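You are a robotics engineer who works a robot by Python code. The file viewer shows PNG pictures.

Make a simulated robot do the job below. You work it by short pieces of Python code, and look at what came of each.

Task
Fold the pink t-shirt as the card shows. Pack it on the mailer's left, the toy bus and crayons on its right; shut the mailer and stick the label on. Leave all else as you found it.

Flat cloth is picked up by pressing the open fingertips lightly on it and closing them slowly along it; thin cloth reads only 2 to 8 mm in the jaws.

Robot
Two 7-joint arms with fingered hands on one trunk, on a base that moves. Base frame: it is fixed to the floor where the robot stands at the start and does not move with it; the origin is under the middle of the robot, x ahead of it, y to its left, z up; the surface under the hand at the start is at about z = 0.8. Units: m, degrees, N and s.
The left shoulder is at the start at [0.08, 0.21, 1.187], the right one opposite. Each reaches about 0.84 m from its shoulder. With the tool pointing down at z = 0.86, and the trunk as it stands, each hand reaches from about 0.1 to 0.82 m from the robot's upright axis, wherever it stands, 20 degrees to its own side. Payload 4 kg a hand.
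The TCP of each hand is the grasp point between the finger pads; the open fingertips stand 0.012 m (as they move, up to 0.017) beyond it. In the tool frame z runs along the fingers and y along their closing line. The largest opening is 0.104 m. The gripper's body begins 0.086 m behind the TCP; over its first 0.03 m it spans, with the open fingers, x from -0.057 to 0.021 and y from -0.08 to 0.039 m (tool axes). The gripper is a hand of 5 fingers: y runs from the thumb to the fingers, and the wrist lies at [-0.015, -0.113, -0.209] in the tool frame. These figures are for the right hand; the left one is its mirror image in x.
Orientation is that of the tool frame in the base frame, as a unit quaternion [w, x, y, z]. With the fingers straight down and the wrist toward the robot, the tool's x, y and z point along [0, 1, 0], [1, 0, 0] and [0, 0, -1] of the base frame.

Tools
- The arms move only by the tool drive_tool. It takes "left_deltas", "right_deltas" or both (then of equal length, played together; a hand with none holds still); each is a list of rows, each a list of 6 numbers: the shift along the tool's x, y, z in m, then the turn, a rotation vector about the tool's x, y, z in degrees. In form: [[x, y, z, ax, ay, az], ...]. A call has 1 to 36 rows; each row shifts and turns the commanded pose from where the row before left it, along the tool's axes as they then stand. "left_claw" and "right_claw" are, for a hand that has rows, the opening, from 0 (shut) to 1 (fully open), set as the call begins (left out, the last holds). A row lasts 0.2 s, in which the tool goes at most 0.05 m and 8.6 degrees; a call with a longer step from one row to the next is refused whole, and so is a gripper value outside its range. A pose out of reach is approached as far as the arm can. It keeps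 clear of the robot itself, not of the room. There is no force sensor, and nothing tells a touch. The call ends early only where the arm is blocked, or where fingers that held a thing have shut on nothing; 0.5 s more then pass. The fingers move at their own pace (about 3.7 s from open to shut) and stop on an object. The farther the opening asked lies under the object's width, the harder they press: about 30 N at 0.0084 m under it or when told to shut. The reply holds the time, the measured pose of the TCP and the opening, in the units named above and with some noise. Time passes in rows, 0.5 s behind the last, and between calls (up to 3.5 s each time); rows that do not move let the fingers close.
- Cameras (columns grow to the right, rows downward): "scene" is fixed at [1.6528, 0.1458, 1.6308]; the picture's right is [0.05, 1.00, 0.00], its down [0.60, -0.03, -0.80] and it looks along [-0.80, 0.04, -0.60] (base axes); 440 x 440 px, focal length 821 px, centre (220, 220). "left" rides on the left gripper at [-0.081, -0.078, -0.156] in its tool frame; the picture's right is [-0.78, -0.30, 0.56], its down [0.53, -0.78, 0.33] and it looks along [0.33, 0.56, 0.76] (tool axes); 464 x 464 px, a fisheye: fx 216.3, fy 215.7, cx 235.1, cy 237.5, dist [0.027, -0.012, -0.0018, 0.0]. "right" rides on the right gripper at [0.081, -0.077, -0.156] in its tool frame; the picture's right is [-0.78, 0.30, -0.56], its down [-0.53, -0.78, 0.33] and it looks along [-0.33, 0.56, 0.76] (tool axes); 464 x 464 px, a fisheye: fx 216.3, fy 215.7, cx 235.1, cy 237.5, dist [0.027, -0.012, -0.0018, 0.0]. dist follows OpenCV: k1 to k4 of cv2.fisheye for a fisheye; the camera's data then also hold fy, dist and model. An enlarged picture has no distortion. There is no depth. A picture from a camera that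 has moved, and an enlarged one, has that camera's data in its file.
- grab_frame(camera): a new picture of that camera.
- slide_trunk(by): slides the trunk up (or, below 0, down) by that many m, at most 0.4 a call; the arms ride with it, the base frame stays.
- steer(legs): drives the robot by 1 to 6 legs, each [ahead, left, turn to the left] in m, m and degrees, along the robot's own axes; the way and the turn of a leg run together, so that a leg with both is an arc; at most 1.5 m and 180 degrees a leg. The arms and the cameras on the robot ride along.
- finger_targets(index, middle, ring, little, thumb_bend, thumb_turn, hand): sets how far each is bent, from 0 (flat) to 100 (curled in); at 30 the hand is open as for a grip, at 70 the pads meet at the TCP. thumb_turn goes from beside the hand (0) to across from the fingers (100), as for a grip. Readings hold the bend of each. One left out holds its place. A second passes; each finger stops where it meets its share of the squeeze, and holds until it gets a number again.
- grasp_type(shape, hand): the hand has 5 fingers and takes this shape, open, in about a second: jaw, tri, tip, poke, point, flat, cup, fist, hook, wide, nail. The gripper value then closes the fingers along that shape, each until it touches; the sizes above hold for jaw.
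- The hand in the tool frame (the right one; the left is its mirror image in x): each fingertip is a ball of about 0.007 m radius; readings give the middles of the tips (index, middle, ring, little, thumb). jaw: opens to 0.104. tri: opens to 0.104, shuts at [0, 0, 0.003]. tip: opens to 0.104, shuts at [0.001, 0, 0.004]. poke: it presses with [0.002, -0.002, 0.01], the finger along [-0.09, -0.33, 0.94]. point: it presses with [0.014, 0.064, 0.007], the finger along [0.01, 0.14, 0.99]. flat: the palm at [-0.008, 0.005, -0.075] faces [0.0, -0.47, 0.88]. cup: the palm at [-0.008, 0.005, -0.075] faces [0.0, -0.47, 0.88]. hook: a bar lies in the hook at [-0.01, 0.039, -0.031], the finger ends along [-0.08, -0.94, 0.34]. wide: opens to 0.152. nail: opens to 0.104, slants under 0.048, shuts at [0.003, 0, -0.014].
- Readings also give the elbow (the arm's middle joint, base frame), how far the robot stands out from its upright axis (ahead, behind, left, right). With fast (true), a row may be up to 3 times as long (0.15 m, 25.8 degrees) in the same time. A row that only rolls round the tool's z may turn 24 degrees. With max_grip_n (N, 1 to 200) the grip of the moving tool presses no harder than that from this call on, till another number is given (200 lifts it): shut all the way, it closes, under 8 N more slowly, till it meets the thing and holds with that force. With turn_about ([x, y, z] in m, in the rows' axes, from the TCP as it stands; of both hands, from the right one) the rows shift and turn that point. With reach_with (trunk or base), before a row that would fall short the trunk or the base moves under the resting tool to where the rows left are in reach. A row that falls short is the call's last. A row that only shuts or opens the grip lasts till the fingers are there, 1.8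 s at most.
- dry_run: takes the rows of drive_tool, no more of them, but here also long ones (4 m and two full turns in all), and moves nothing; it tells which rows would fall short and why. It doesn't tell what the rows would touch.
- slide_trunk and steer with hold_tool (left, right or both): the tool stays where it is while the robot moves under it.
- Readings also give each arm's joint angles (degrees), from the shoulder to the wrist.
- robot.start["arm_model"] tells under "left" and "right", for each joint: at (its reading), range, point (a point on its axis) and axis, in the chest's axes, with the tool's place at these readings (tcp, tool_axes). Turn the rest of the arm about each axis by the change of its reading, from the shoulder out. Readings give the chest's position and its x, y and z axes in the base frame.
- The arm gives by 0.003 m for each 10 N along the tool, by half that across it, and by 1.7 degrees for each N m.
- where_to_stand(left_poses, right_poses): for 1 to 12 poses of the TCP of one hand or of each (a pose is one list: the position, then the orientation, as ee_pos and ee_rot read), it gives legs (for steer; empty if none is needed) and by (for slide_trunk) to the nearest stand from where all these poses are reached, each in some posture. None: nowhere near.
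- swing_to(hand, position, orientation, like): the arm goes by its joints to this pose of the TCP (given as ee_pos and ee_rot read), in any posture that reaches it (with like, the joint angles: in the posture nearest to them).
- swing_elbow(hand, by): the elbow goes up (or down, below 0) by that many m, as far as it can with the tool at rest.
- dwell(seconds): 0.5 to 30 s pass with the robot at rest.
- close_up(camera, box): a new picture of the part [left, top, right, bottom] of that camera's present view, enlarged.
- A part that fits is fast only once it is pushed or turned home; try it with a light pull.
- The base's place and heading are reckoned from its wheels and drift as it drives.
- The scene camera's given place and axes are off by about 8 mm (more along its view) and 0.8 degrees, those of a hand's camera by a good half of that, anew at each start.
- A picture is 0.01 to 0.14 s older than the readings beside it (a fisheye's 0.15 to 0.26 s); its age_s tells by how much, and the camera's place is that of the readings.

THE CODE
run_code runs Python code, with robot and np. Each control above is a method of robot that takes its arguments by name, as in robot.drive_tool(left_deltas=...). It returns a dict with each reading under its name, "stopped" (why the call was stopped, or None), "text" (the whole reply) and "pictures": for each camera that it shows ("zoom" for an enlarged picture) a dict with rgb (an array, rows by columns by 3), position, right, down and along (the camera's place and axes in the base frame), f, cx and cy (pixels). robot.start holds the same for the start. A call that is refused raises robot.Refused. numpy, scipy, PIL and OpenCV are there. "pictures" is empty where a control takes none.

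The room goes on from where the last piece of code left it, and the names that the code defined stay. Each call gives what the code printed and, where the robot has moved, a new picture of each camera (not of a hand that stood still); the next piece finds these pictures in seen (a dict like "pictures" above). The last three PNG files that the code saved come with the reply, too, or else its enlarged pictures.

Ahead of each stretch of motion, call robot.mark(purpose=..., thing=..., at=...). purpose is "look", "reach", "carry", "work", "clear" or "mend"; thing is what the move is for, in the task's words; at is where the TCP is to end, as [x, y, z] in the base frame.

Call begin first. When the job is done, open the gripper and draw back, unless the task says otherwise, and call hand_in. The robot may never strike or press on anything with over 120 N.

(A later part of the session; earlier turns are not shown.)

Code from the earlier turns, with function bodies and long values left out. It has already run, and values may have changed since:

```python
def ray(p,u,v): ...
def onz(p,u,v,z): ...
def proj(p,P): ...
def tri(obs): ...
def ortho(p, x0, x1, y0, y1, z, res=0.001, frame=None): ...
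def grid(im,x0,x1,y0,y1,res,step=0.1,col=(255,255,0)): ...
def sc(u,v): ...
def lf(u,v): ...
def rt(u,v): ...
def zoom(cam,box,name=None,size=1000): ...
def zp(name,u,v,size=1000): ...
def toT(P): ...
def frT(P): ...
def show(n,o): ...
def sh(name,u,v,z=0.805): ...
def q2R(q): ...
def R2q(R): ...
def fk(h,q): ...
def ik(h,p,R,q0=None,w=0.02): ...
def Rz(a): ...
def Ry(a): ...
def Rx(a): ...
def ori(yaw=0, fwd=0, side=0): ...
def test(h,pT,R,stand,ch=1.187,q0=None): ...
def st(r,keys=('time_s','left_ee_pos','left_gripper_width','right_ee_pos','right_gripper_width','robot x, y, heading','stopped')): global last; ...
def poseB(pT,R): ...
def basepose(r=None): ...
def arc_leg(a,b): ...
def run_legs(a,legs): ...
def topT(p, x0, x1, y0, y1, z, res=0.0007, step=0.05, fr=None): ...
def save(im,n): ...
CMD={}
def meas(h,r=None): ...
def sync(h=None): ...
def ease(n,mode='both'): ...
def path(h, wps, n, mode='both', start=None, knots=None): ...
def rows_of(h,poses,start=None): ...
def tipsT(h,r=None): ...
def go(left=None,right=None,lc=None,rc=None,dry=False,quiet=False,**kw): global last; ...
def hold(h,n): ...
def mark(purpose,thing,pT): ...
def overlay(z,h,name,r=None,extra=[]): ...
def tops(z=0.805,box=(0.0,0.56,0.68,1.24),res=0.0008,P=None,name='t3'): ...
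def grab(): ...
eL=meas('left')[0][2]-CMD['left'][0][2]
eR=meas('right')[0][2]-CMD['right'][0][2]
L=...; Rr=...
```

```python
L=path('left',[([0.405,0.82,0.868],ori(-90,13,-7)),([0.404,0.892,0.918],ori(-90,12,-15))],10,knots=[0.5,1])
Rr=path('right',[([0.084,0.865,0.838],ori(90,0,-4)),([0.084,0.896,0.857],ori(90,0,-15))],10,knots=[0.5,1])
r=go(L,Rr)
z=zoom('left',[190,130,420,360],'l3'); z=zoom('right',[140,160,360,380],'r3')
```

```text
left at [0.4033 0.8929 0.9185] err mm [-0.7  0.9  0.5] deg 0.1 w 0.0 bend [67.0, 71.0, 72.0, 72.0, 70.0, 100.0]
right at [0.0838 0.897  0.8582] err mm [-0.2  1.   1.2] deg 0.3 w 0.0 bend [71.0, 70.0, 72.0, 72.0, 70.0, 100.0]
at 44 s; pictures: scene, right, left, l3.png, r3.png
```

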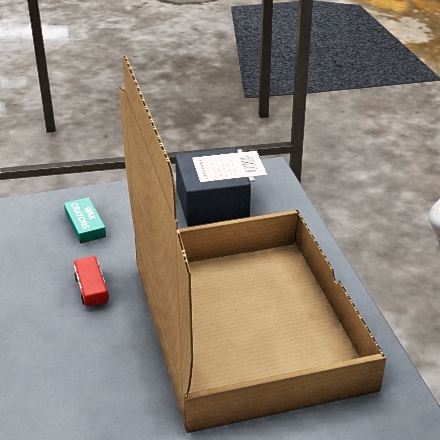

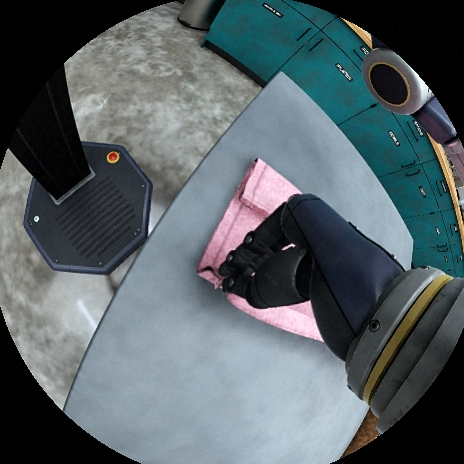

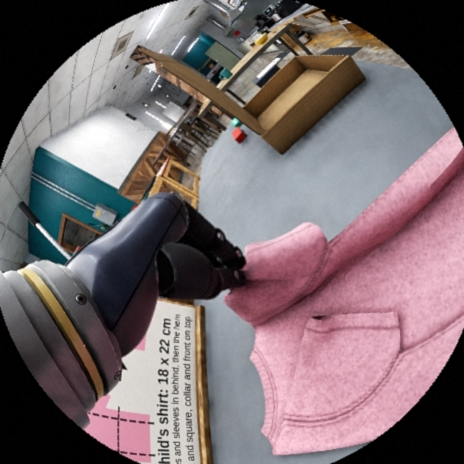

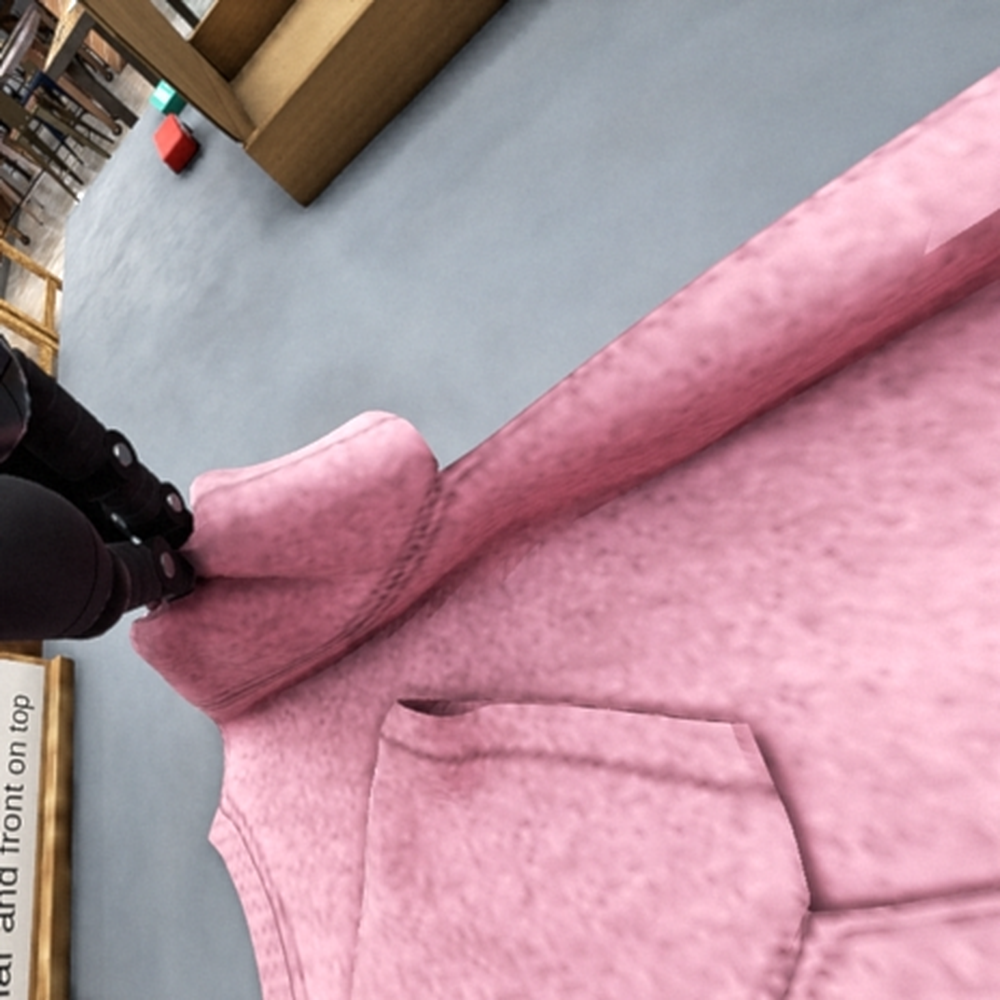

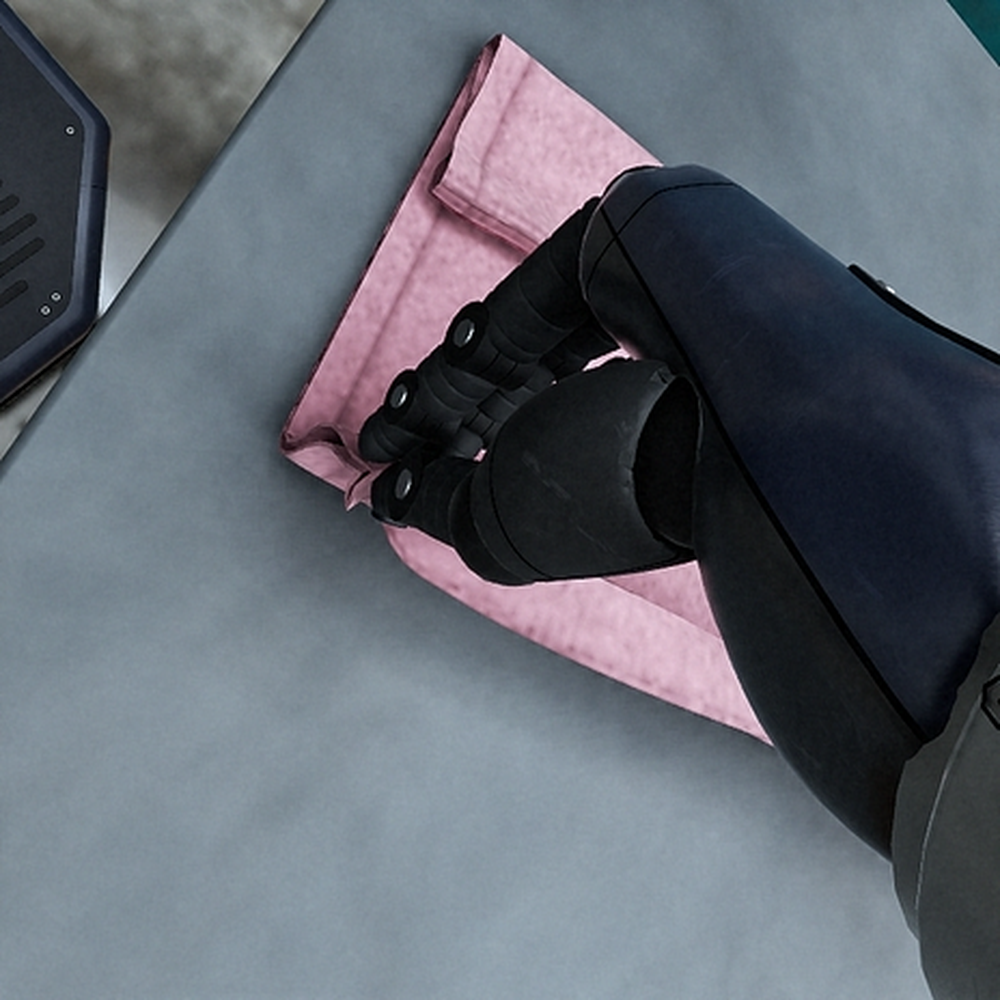

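```python
L=path('left',[([0.403,0.955,0.882],ori(-90,11,-25)),([0.402,0.995,0.835],ori(-90,10,-32))],10,knots=[0.5,1])
Rr=path('right',[([0.084,0.922,0.847],ori(90,0,-26)),([0.084,0.941,0.827],ori(90,0,-35))],10,knots=[0.5,1])
r=go(L,Rr)
z=zoom('left',[190,130,440,380],'l3'); z=zoom('right',[140,160,360,380],'r3'); tops(0.806,(0.0,0.56,0.75,1.2),0.0006,P=grab())
```

```text
left at [0.4009 0.9957 0.8351] err mm [-1.1  0.7  0.1] deg 0.0 w 0.0 bend [66.0, 71.0, 72.0, 72.0, 70.0, 100.0]
right at [0.0838 0.9422 0.828 ] err mm [-0.2  1.2  1. ] deg 0.2 w 0.0 bend [71.0, 70.0, 72.0, 72.0, 70.0, 100.0]
at 51 s; pictures: scene, right, left, l3.png, r3.png, t3.png
```

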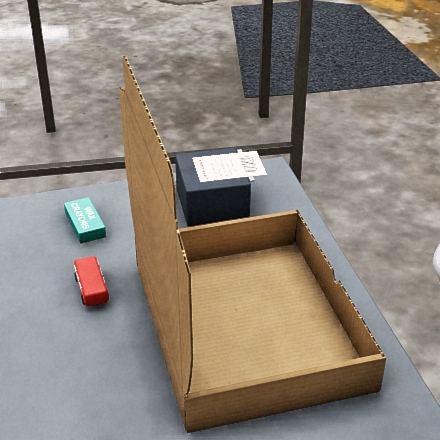

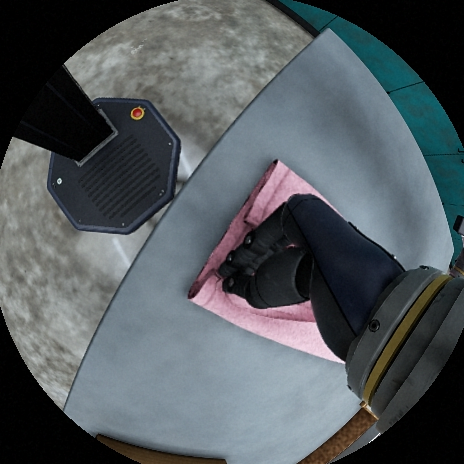

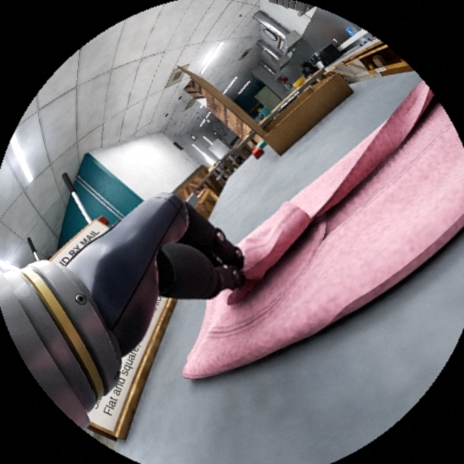

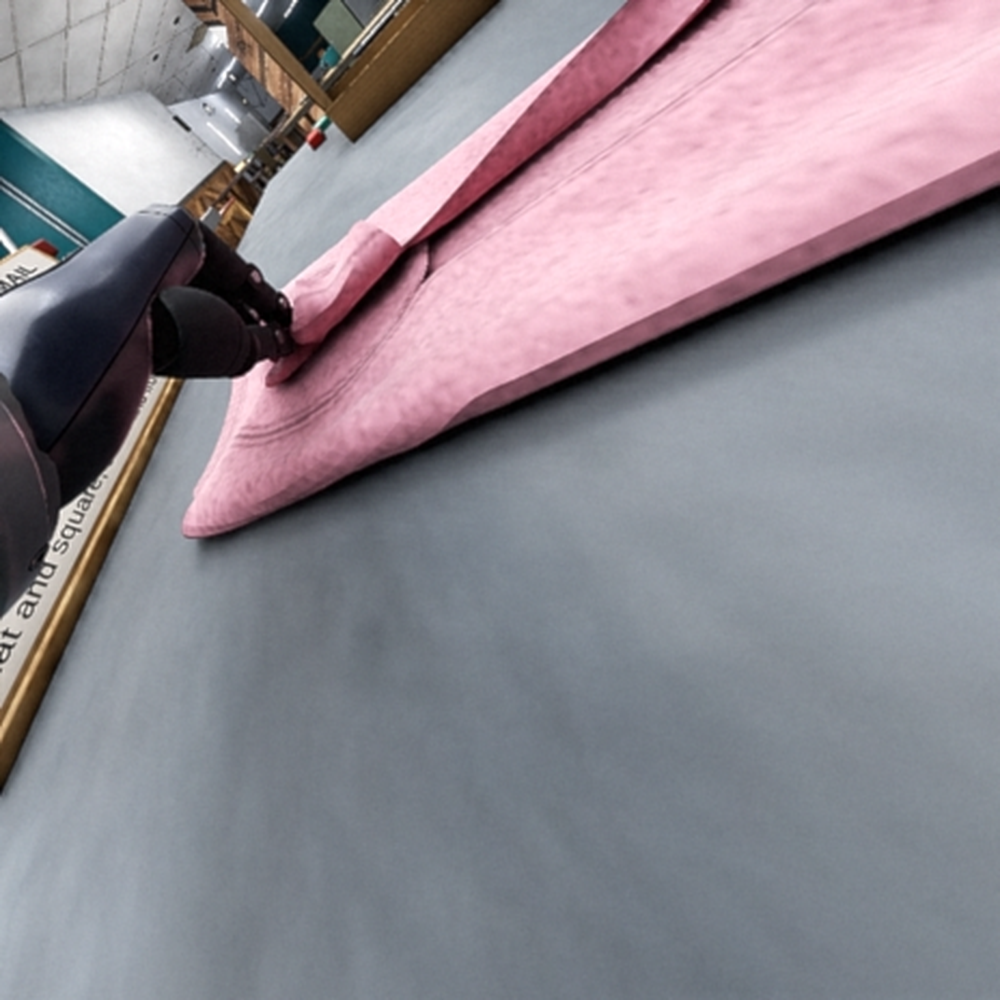

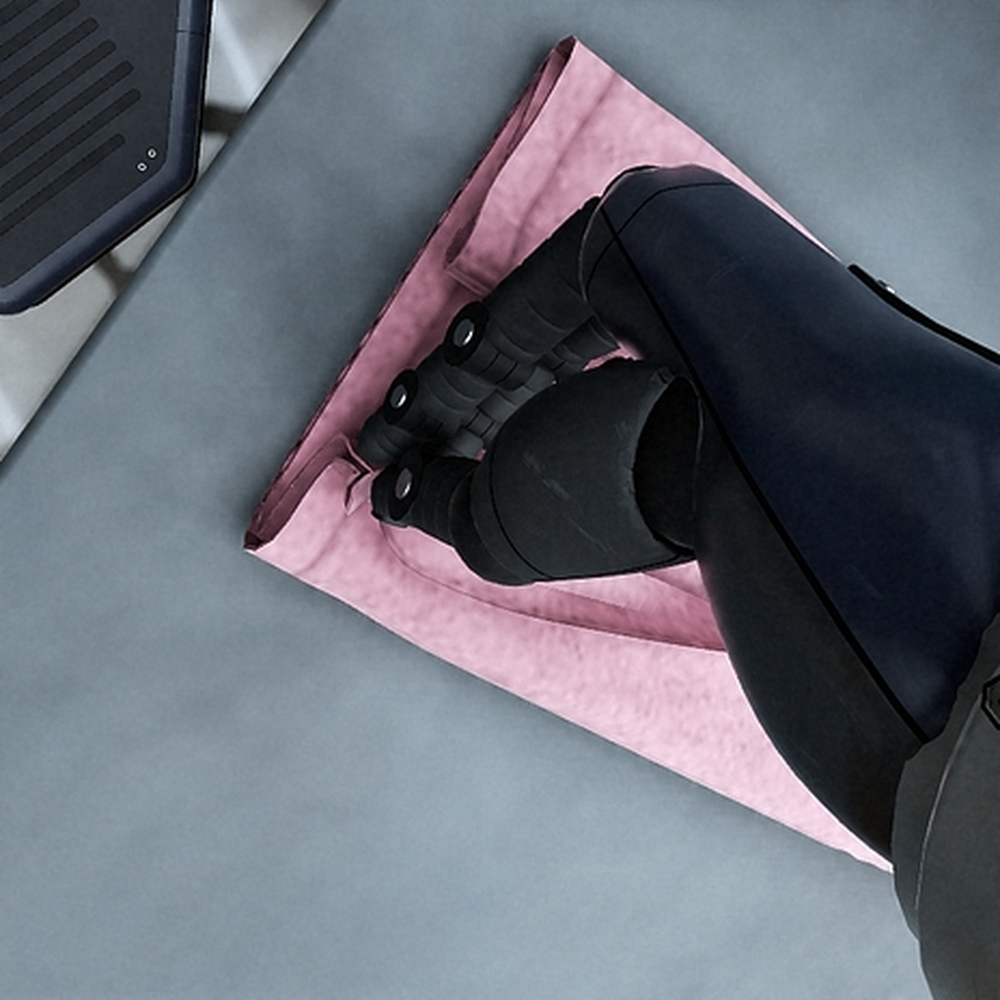

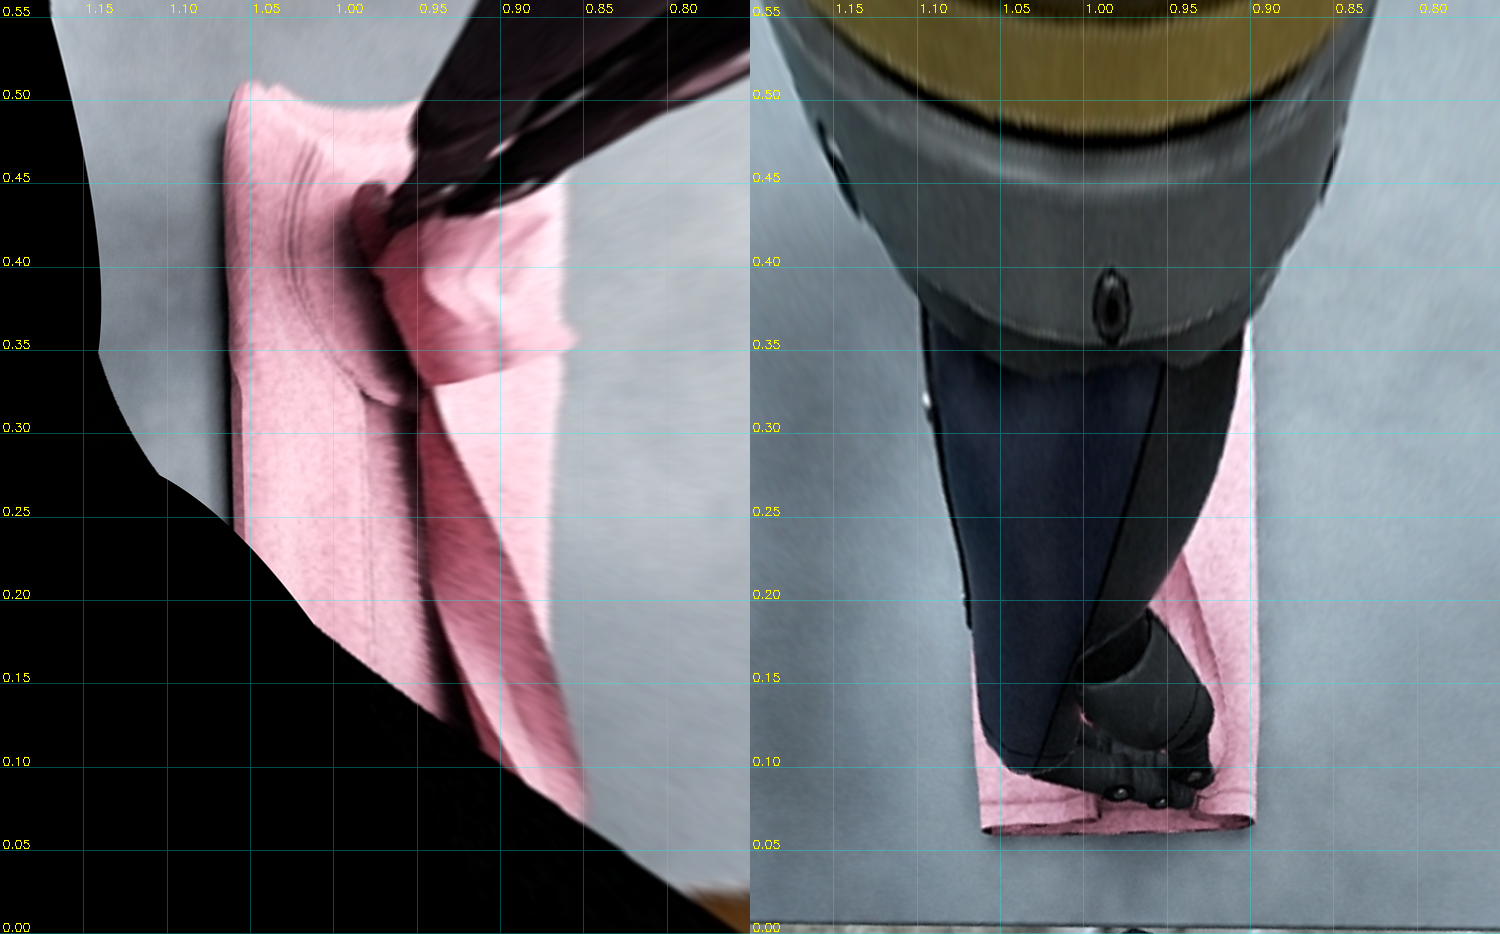

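```python
L=path('left',[([0.402,0.984,0.836],ori(-90,10,-30))],3)
Rr=path('right',[([0.083,0.928,0.830],ori(90,0,-33))],3)
r=go(L,Rr)
tops(0.806,(0.0,0.56,0.75,1.2),0.0006,P=grab(),name='t4')
mark('clear','pink t-shirt',[0.402,0.995,0.835])
L=hold('left',2)+path('left',[([0.402,0.994,0.835],ori(-90,10,-18))],4,'lin')
Rr=hold('right',2)+path('right',[([0.084,0.936,0.828],ori(90,0,-20))],4,'lin')
r=go(L,Rr,lc=0.30,rc=0.30); print(tipsT('left'),tipsT('right'))
z=zoom('left',[190,160,400,370],'l3'); z=zoom('right',[160,185,350,375],'r3')
```

```text
left at [0.4013 0.9842 0.8359] err mm [-0.7  0.2 -0.1] deg 0.4 w 0.0 bend [66.0, 71.0, 72.0, 72.0, 70.0, 100.0]
right at [0.0829 0.9292 0.8309] err mm [-0.1  1.2  0.9] deg 0.5 w 0.0 bend [71.0, 70.0, 72.0, 72.0, 70.0, 100.0]
left at [0.4012 0.9943 0.8348] err mm [-0.8  0.3 -0.2] deg 0.1 w 0.0317 bend [58.0, 58.0, 58.0, 58.0, 58.0, 100.0]
right at [0.0834 0.9365 0.8288] err mm [-0.6  0.5  0.8] deg 0.2 w 0.0318 bend [58.0, 58.0, 58.0, 58.0, 57.0, 100.0]
[[0.3954 0.9714 0.8377]
 [0.4128 0.9722 0.8401]
 [0.4281 0.9743 0.8465]
 [0.4419 0.9762 0.8613]
 [0.401  1.0167 0.8249]] [[0.0771 0.9572 0.8172]
 [0.0945 0.9569 0.8172]
 [0.1114 0.9577 0.8217]
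 [0.1269 0.9642 0.8313]
 [0.0837 0.9129 0.8343]]
at 54 s; pictures: scene, right, left, t4.png, l3.png, r3.png
```

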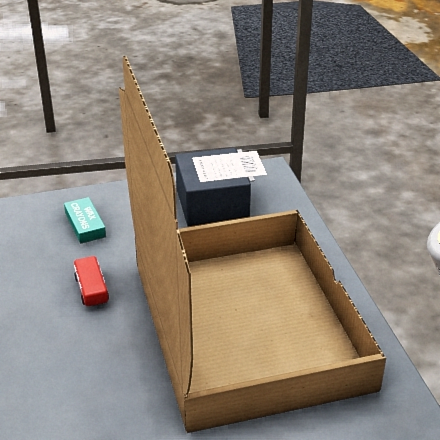

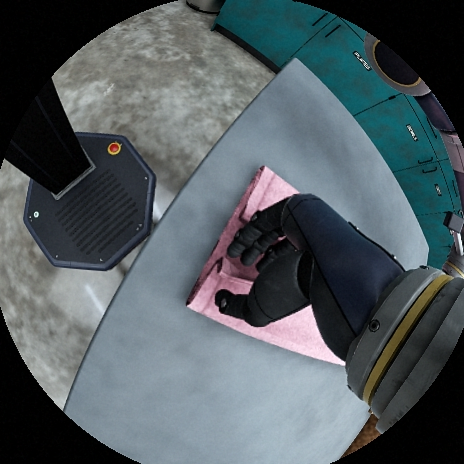

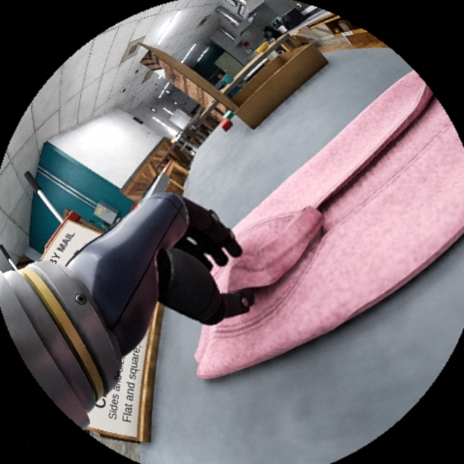

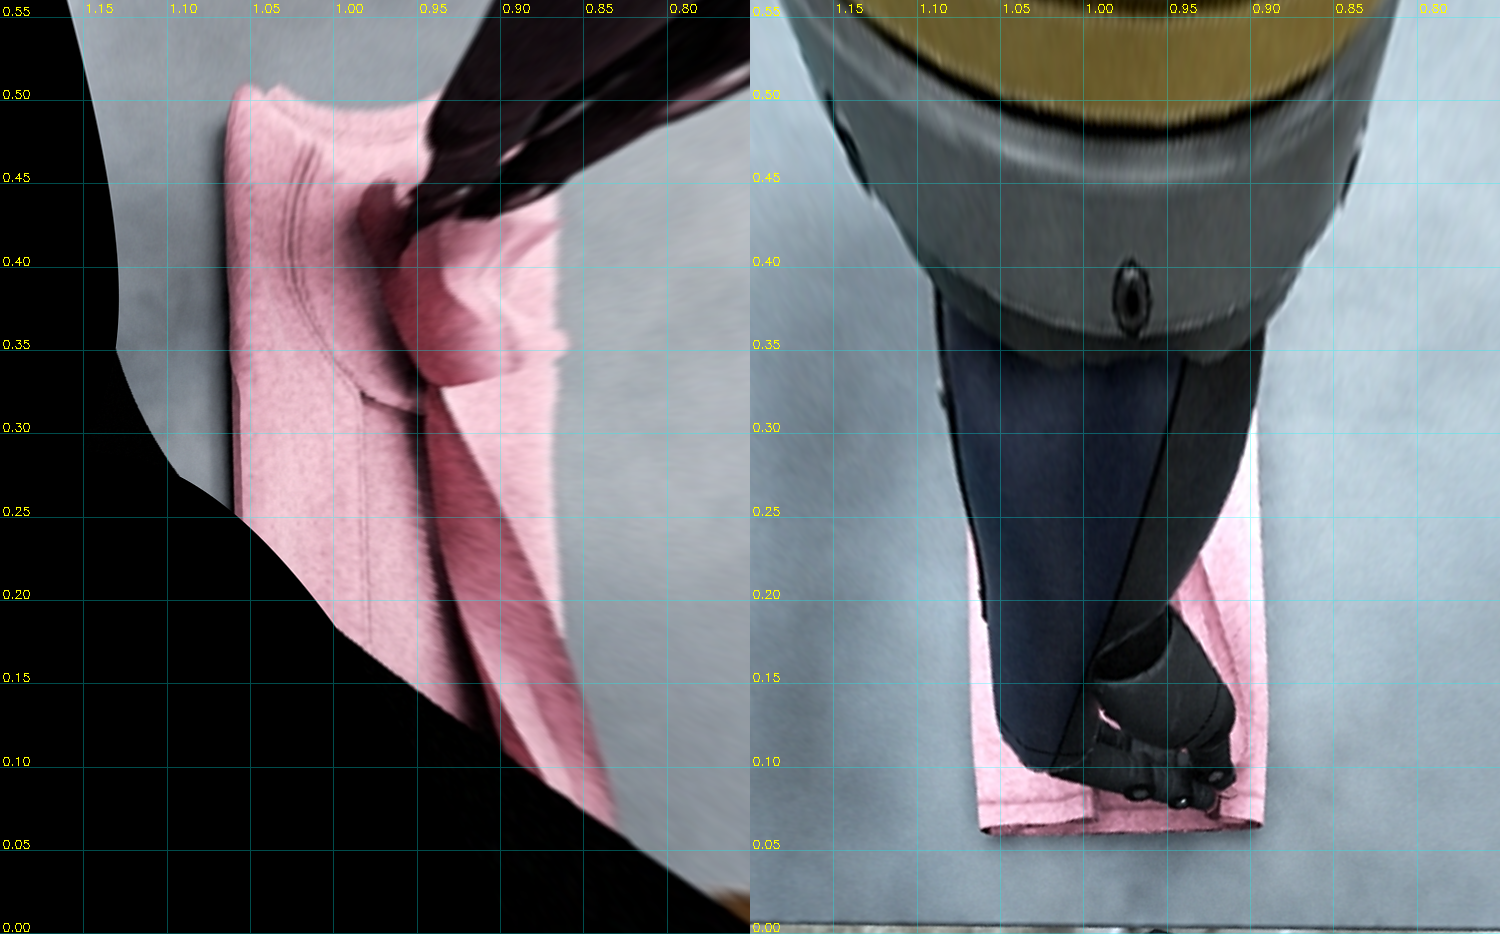

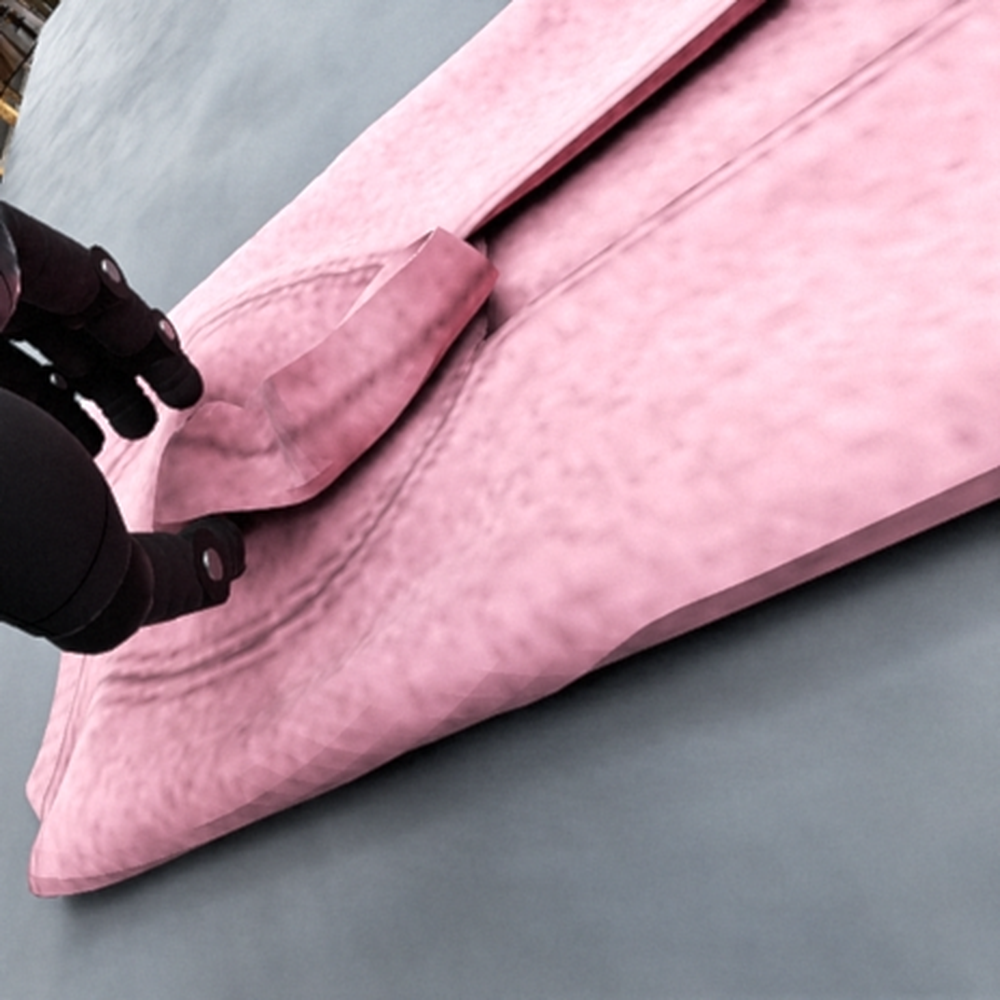

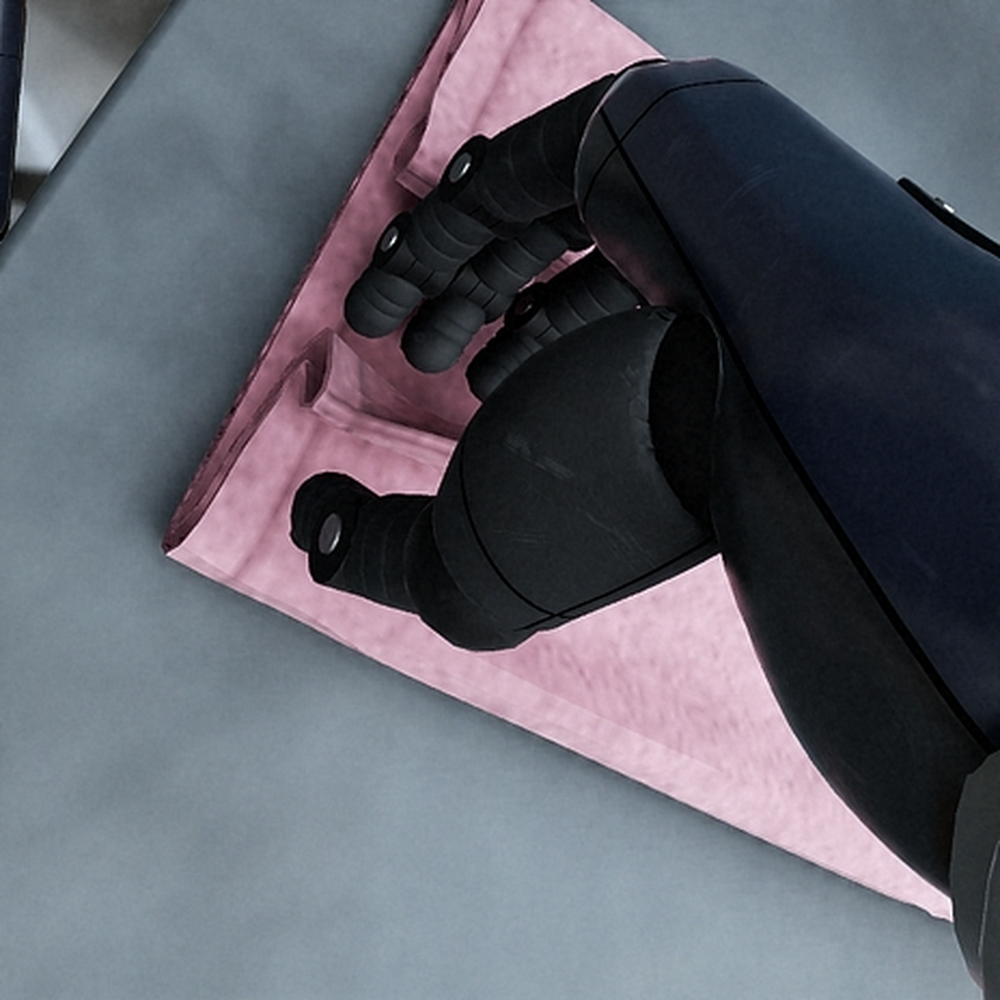

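```python
print(last['chest position'],last['left_joint angles'],last['right_joint angles'],last['stands out'])
for stand,ch in [((-0.24,0.98,0),1.187),((-0.25,0.98,0),1.26)]:
    print(stand,ch)
    for x,z,fw in [(0.085,0.815,0),(0.28,1.01,0),(0.28,1.01,15),(0.47,0.835,0),(0.47,0.835,-10),(0.30,0.82,0),(0.30,1.05,20)]:
        test('right',[x,0.915,z],ori(45,fw),stand,ch)
```

```text
[1.2063, 0.7928, 1.1866] [36.9, 51.3, -40.0, 45.3, 85.0, -75.6, -92.7] [2.3, 62.1, -86.5, 87.7, 68.6, -76.2, -23.7] [0.68, 0.27, 0.46, 0.29]
(-0.24, 0.98, 0) 1.187
right [0.085 0.915 0.815] err 0.000 0.0 [  65.   55. -123.  124.   24.  -55.   33.] elbow [-0.07  0.53  1.02] wrist [0.02 0.82 1.02]
right [0.28  0.915 1.01 ] err 0.000 0.0 [ 31.  67. -60.  95.  63. -83.   5.] elbow [0.06 0.61 1.06] wrist [0.21 0.82 1.22]
right [0.28  0.915 1.01 ] err 0.000 0.0 [ 39.  65. -68. 107.  51. -72.   9.] elbow [0.04 0.59 1.05] wrist [0.16 0.82 1.19]
right [0.47  0.915 0.835] err 0.000 0.0 [  3.  68. -49.  22.  68. -53. -40.] elbow [0.11 0.74 1.06] wrist [0.4  0.82 1.04]
right [0.47  0.915 0.835] err 0.008 2.5 [ -4.  75. -26.   5.  52. -59. -46.] elbow [0.12 0.78 1.09] wrist [0.42 0.82 1.05]
right [0.3   0.915 0.82 ] err 0.000 0.0 [ 36.  50. -77.  83.  52. -58.  -6.] elbow [0.01 0.62 0.99] wrist [0.23 0.82 1.03]
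right [0.3   0.915 1.05 ] err 0.000 0.0 [ 37.  69. -65. 106.  51. -71.   8.] elbow [0.05 0.59 1.07] wrist [0.16 0.82 1.22]
(-0.25, 0.98, 0) 1.26
right [0.085 0.915 0.815] err 0.000 0.0 [ 24. -20. -29. 111.  16. -67. -46.] elbow [-0.28  0.81  0.98] wrist [0.02 0.82 1.02]
right [0.28  0.915 1.01 ] err 0.000 0.0 [ 34.  60. -67.  92.  58. -74.   1.] elbow [0.03 0.61 1.1 ] wrist [0.21 0.82 1.22]
right [0.28  0.915 1.01 ] err 0.000 0.0 [ 42.  58. -79. 104.  44. -61.   7.] elbow [0.   0.59 1.1 ] wrist [0.16 0.82 1.19]
right [0.47  0.915 0.835] err 0.008 2.1 [ -5.  66. -24.   5.  55. -43. -56.] elbow [0.1  0.78 1.12] wrist [0.38 0.82 1.04]
right [0.47  0.915 0.835] err 0.023 6.5 [ -5.  67.  -3.   5.  32. -49. -50.] elbow [0.1  0.79 1.13] wrist [0.39 0.83 1.06]
right [0.3   0.915 0.82 ] err 0.000 0.0 [ 33.  45. -79.  71.  52. -48. -13.] elbow [-0.    0.64  1.05] wrist [0.23 0.82 1.03]
right [0.3   0.915 1.05 ] err 0.000 0.0 [ 41.  62. -75. 104.  44. -61.   7.] elbow [0.02 0.58 1.11] wrist [0.16 0.82 1.22]
at 54 s; pictures: none, as the robot has not moved
```

```python
mark('work','pink t-shirt (smooth the sleeve and side)',[0.39,1.075,0.833])
L=path('left',[([0.396,1.015,0.834],ori(-90,10,0)),([0.388,1.075,0.832],ori(-90,10,6)),([0.37,1.095,0.865],ori(-85,8,4))],11,mode='in',knots=[0.3,0.78,1])
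Rr=path('right',[([0.083,0.95,0.828],ori(90,0,0)),([0.081,0.988,0.827],ori(90,0,10)),([0.08,0.99,0.86],ori(85,0,6))],11,mode='in',knots=[0.3,0.78,1])
L2=path('left',[([0.22,1.085,0.90],ori(-62,3,0)),([0.085,1.05,0.865],ori(-45,0,0))],13,mode='out',start=L[-1])
R2=path('right',[([0.08,0.935,0.88],ori(58,0,0)),([0.085,0.905,0.865],ori(45,0,0))],13,mode='out',start=Rr[-1])
r=go(L+L2,Rr+R2,dry=True)
if 'every row is in reach' in r['text']:
    r=go(L+L2,Rr+R2,lc=0.30,rc=0.30)
    tops(0.808,(0.0,0.56,0.78,1.2),0.0006,P=grab())
```

```text
left rows 24 max step 0.027 6.0
right rows 24 max step 0.020 6.7
every row is in reach
left fingertips at the last pose, as now bent (base frame): [[1.36, 0.461, 0.862], [1.374, 0.452, 0.861], [1.388, 0.443, 0.865], [1.4, 0.433, 0.877], [1.391, 0.497, 0.862]]
right fingertips at the last pose, as now bent (base frame): [[1.259, 0.439, 0.862], [1.25, 0.425, 0.862], [1.241, 0.41, 0.866], [1.234, 0.397, 0.878], [1.217, 0.459, 0.863]]
left at [0.0837 1.0495 0.8656] err mm [-1.3 -0.5  0.6] deg 0.4 w 0.0317 bend [58.0, 58.0, 58.0, 58.0, 58.0, 100.0]
right at [0.0845 0.9054 0.8656] err mm [-0.5  0.4  0.6] deg 0.3 w 0.0318 bend [58.0, 58.0, 58.0, 58.0, 57.0, 100.0]
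at 60 s; pictures: scene, right, left, t3.png
```

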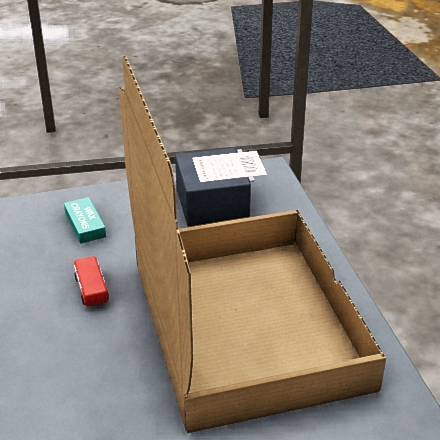

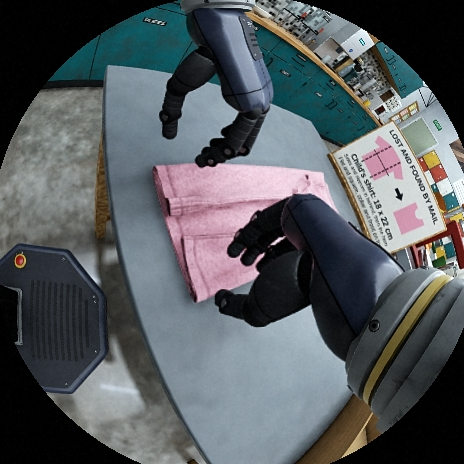

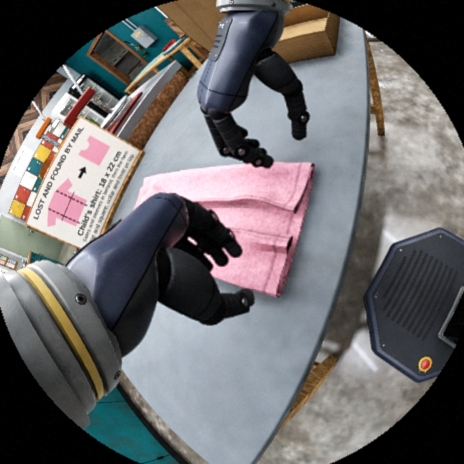

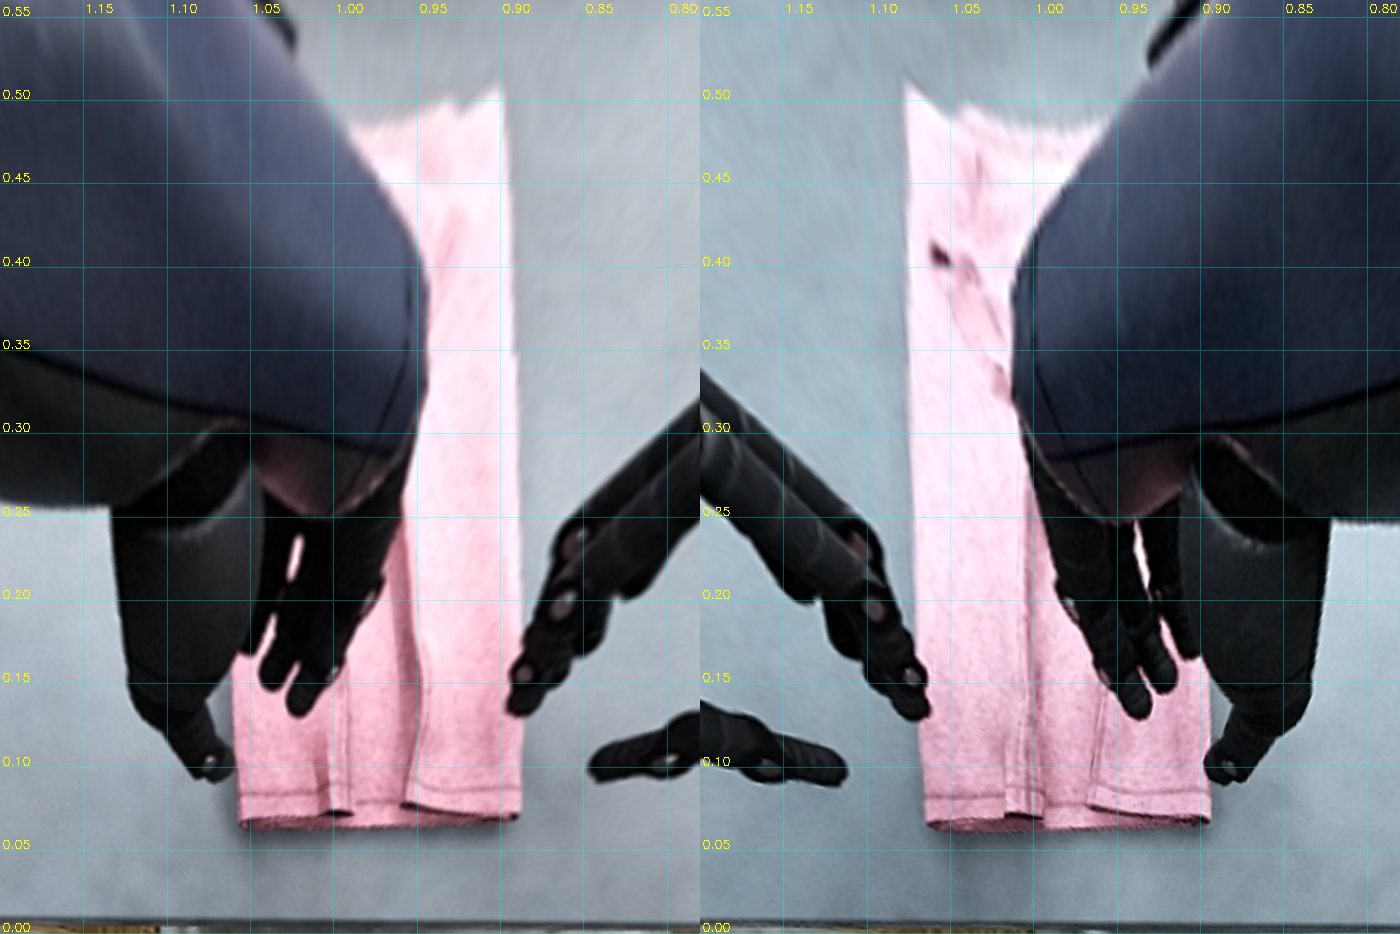

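```python
zoom('right',[270,150,340,220],'r4')
mark('reach','pink t-shirt (hem corners)',[0.085,0.905,0.815])
r=robot.steer(legs=[arc_leg(basepose(),[-0.24,0.977,0])],hold_tool='both'); st(r); sync(); print(basepose(),CMD['left'][0],CMD['right'][0],r['left_joint angles'],r['right_joint angles'])
S5=grab(); tops(0.808,(0.0,0.56,0.78,1.2),0.0006,P=S5)
```

```text
{'time_s': 62.7, 'left_ee_pos': [1.3809, 0.4786, 0.8658], 'left_gripper_width': 0.0317, 'right_ee_pos': [1.2409, 0.4462, 0.8659], 'right_gripper_width': 0.0318, 'robot x, y, heading': [1.2439, 0.7801, -77.3], 'stopped': None}
[-0.2401  0.9823  0.7   ] [0.0833 1.0536 0.8658] [0.0859 0.9099 0.8659] [67.8, -30.5, -67.8, 131.3, 1.0, -94.7, -53.7] [71.2, 46.2, -111.4, 131.1, 33.4, -69.3, 17.5]
at 63 s; pictures: scene, right, left, r4.png, t3.png
```

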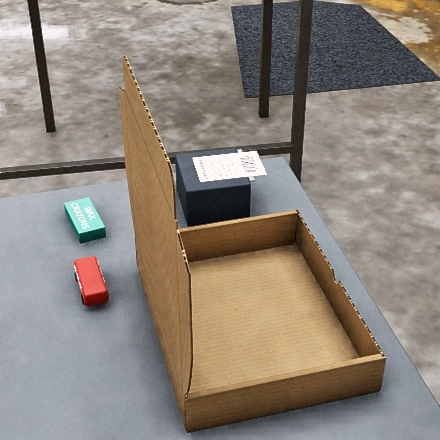

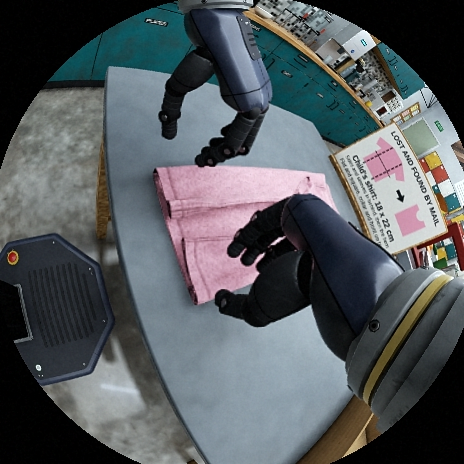

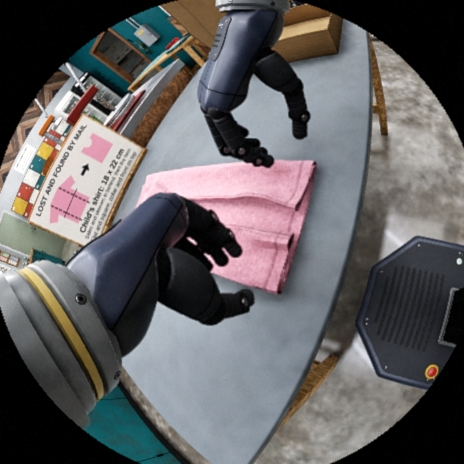

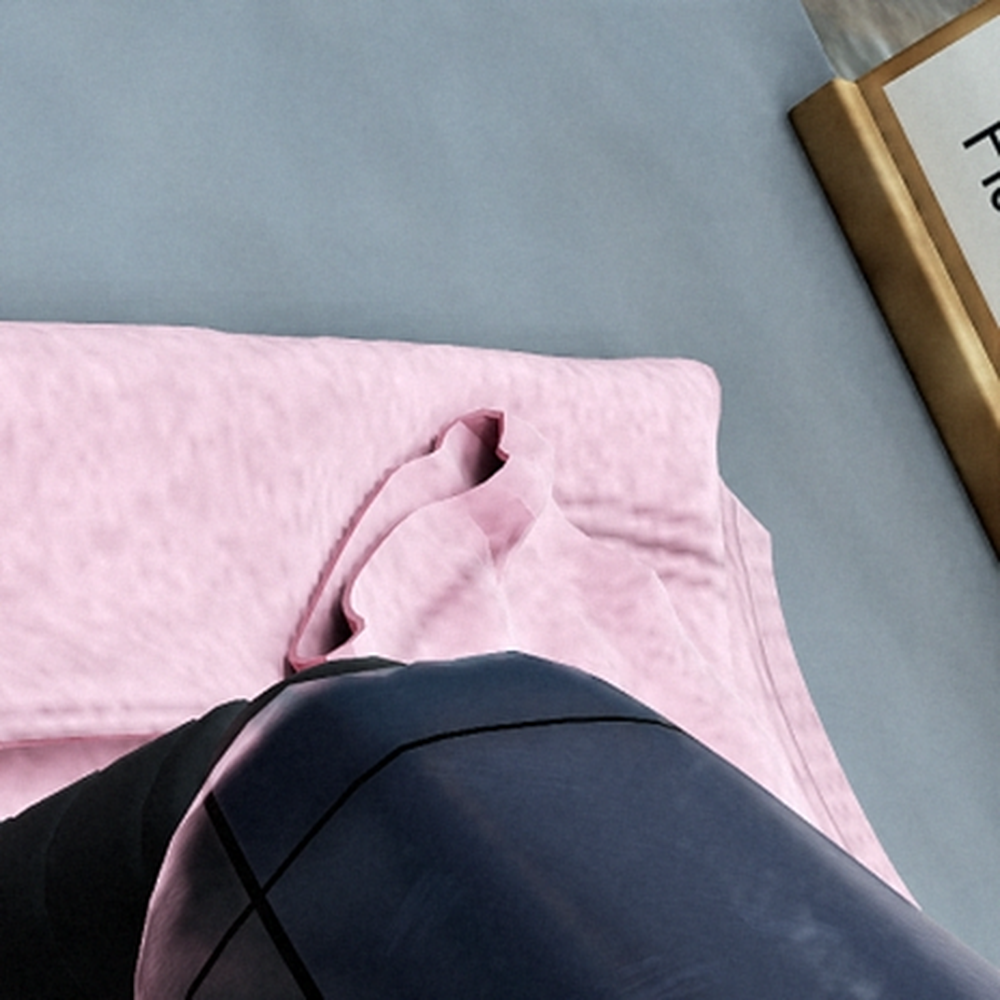

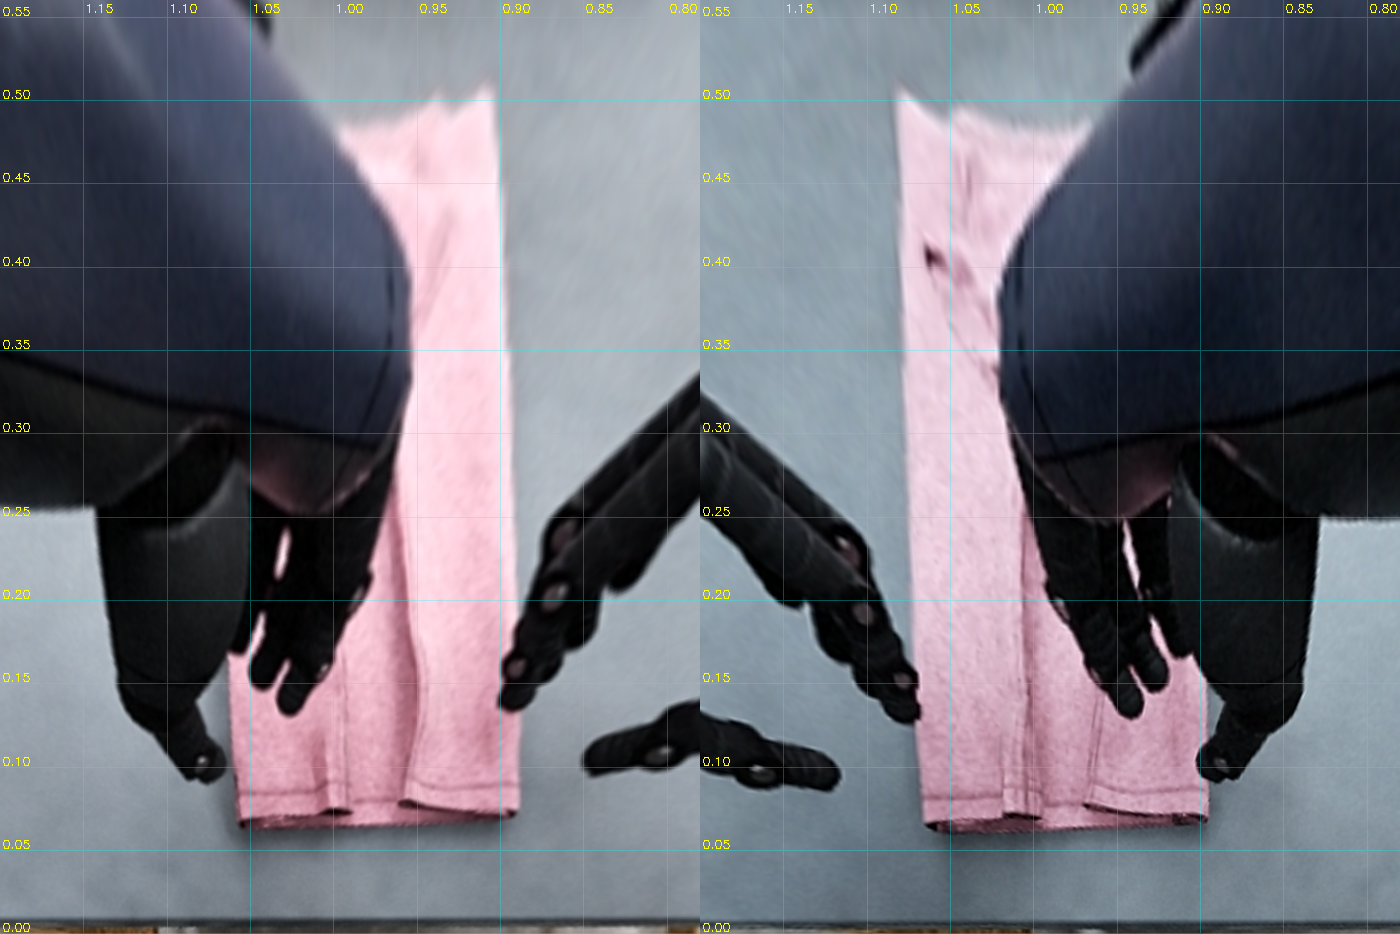

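```python
print(toT(last['left_elbow']),toT(last['right_elbow']))
def oL(yaw=45,fw=0,t=0): return ori(-yaw,fw)@Rx(t)
def oR(yaw=45,fw=0,t=0): return ori(yaw,fw)@Rx(t)
L=path('left',[([0.084,1.051,0.828],oL(t=-6)),([0.084,1.051,0.8132],None)],7,knots=[0.55,1])
Rr=path('right',[([0.085,0.904,0.828],oR(t=-6)),([0.085,0.904,0.8132],None)],7,knots=[0.55,1])
La=path('left',[([0.094,1.041,0.815],None),([0.17,1.044,0.91],oL(fw=3)),([0.28,1.049,1.0],oL(fw=3)),([0.38,1.053,0.93],oL(fw=0)),([0.461,1.056,0.84],oL(fw=0))],26,start=L[-1])
Ra=path('right',[([0.095,0.914,0.815],None),([0.17,0.916,0.91],oR(fw=3)),([0.28,0.921,1.0],oR(fw=3)),([0.38,0.925,0.93],oR(fw=0)),([0.461,0.928,0.84],oR(fw=0))],26,start=Rr[-1])
r=go(L+La,Rr+Ra,dry=True)
```

```text
[-0.2378  1.0504  0.933 ] [-0.1006  0.5561  0.985 ]
left rows 33 max step 0.025 2.2
right rows 33 max step 0.025 2.2
every row is in reach
left fingertips at the last pose, as now bent (base frame): [[1.446, 0.094, 0.836], [1.461, 0.084, 0.836], [1.475, 0.075, 0.84], [1.486, 0.065, 0.852], [1.477, 0.13, 0.837]]
right fingertips at the last pose, as now bent (base frame): [[1.36, 0.076, 0.836], [1.351, 0.062, 0.836], [1.342, 0.047, 0.84], [1.335, 0.034, 0.852], [1.317, 0.096, 0.837]]
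at 63 s; pictures: scene
```

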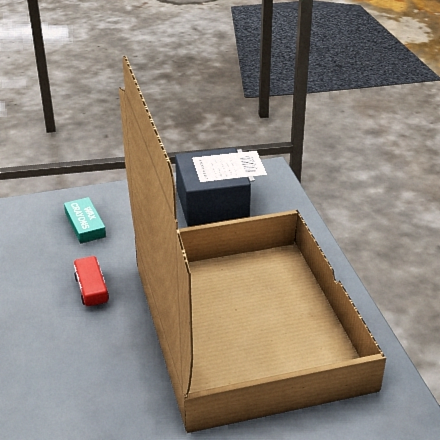

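```python
r=go(L,Rr,lc=0.32,rc=0.32); print(tipsT('left'),tipsT('right'),toT(last['left_elbow']))
z=zoom('left',[190,200,330,340],'l3'); z=zoom('right',[150,205,290,345],'r3')
```

```text
left at [0.0837 1.051  0.8148] err mm [-0.3 -0.   1.6] deg 0.3 w 0.0333 bend [57.0, 57.0, 57.0, 58.0, 57.0, 100.0]
right at [0.0841 0.9037 0.8148] err mm [-0.9 -0.3  1.6] deg 0.1 w 0.0333 bend [57.0, 58.0, 57.0, 57.0, 57.0, 100.0]
[[0.0962 1.0292 0.8135]
 [0.1086 1.0418 0.8135]
 [0.1205 1.054  0.8176]
 [0.1313 1.0641 0.8297]
 [0.0664 1.0674 0.8098]] [[0.0971 0.9249 0.8128]
 [0.1085 0.9124 0.8132]
 [0.1198 0.9008 0.8172]
 [0.1316 0.8897 0.8299]
 [0.0676 0.8867 0.8094]] [-0.2874  1.1202  0.923 ]
at 65 s; pictures: scene, right, left, l3.png, r3.png
```

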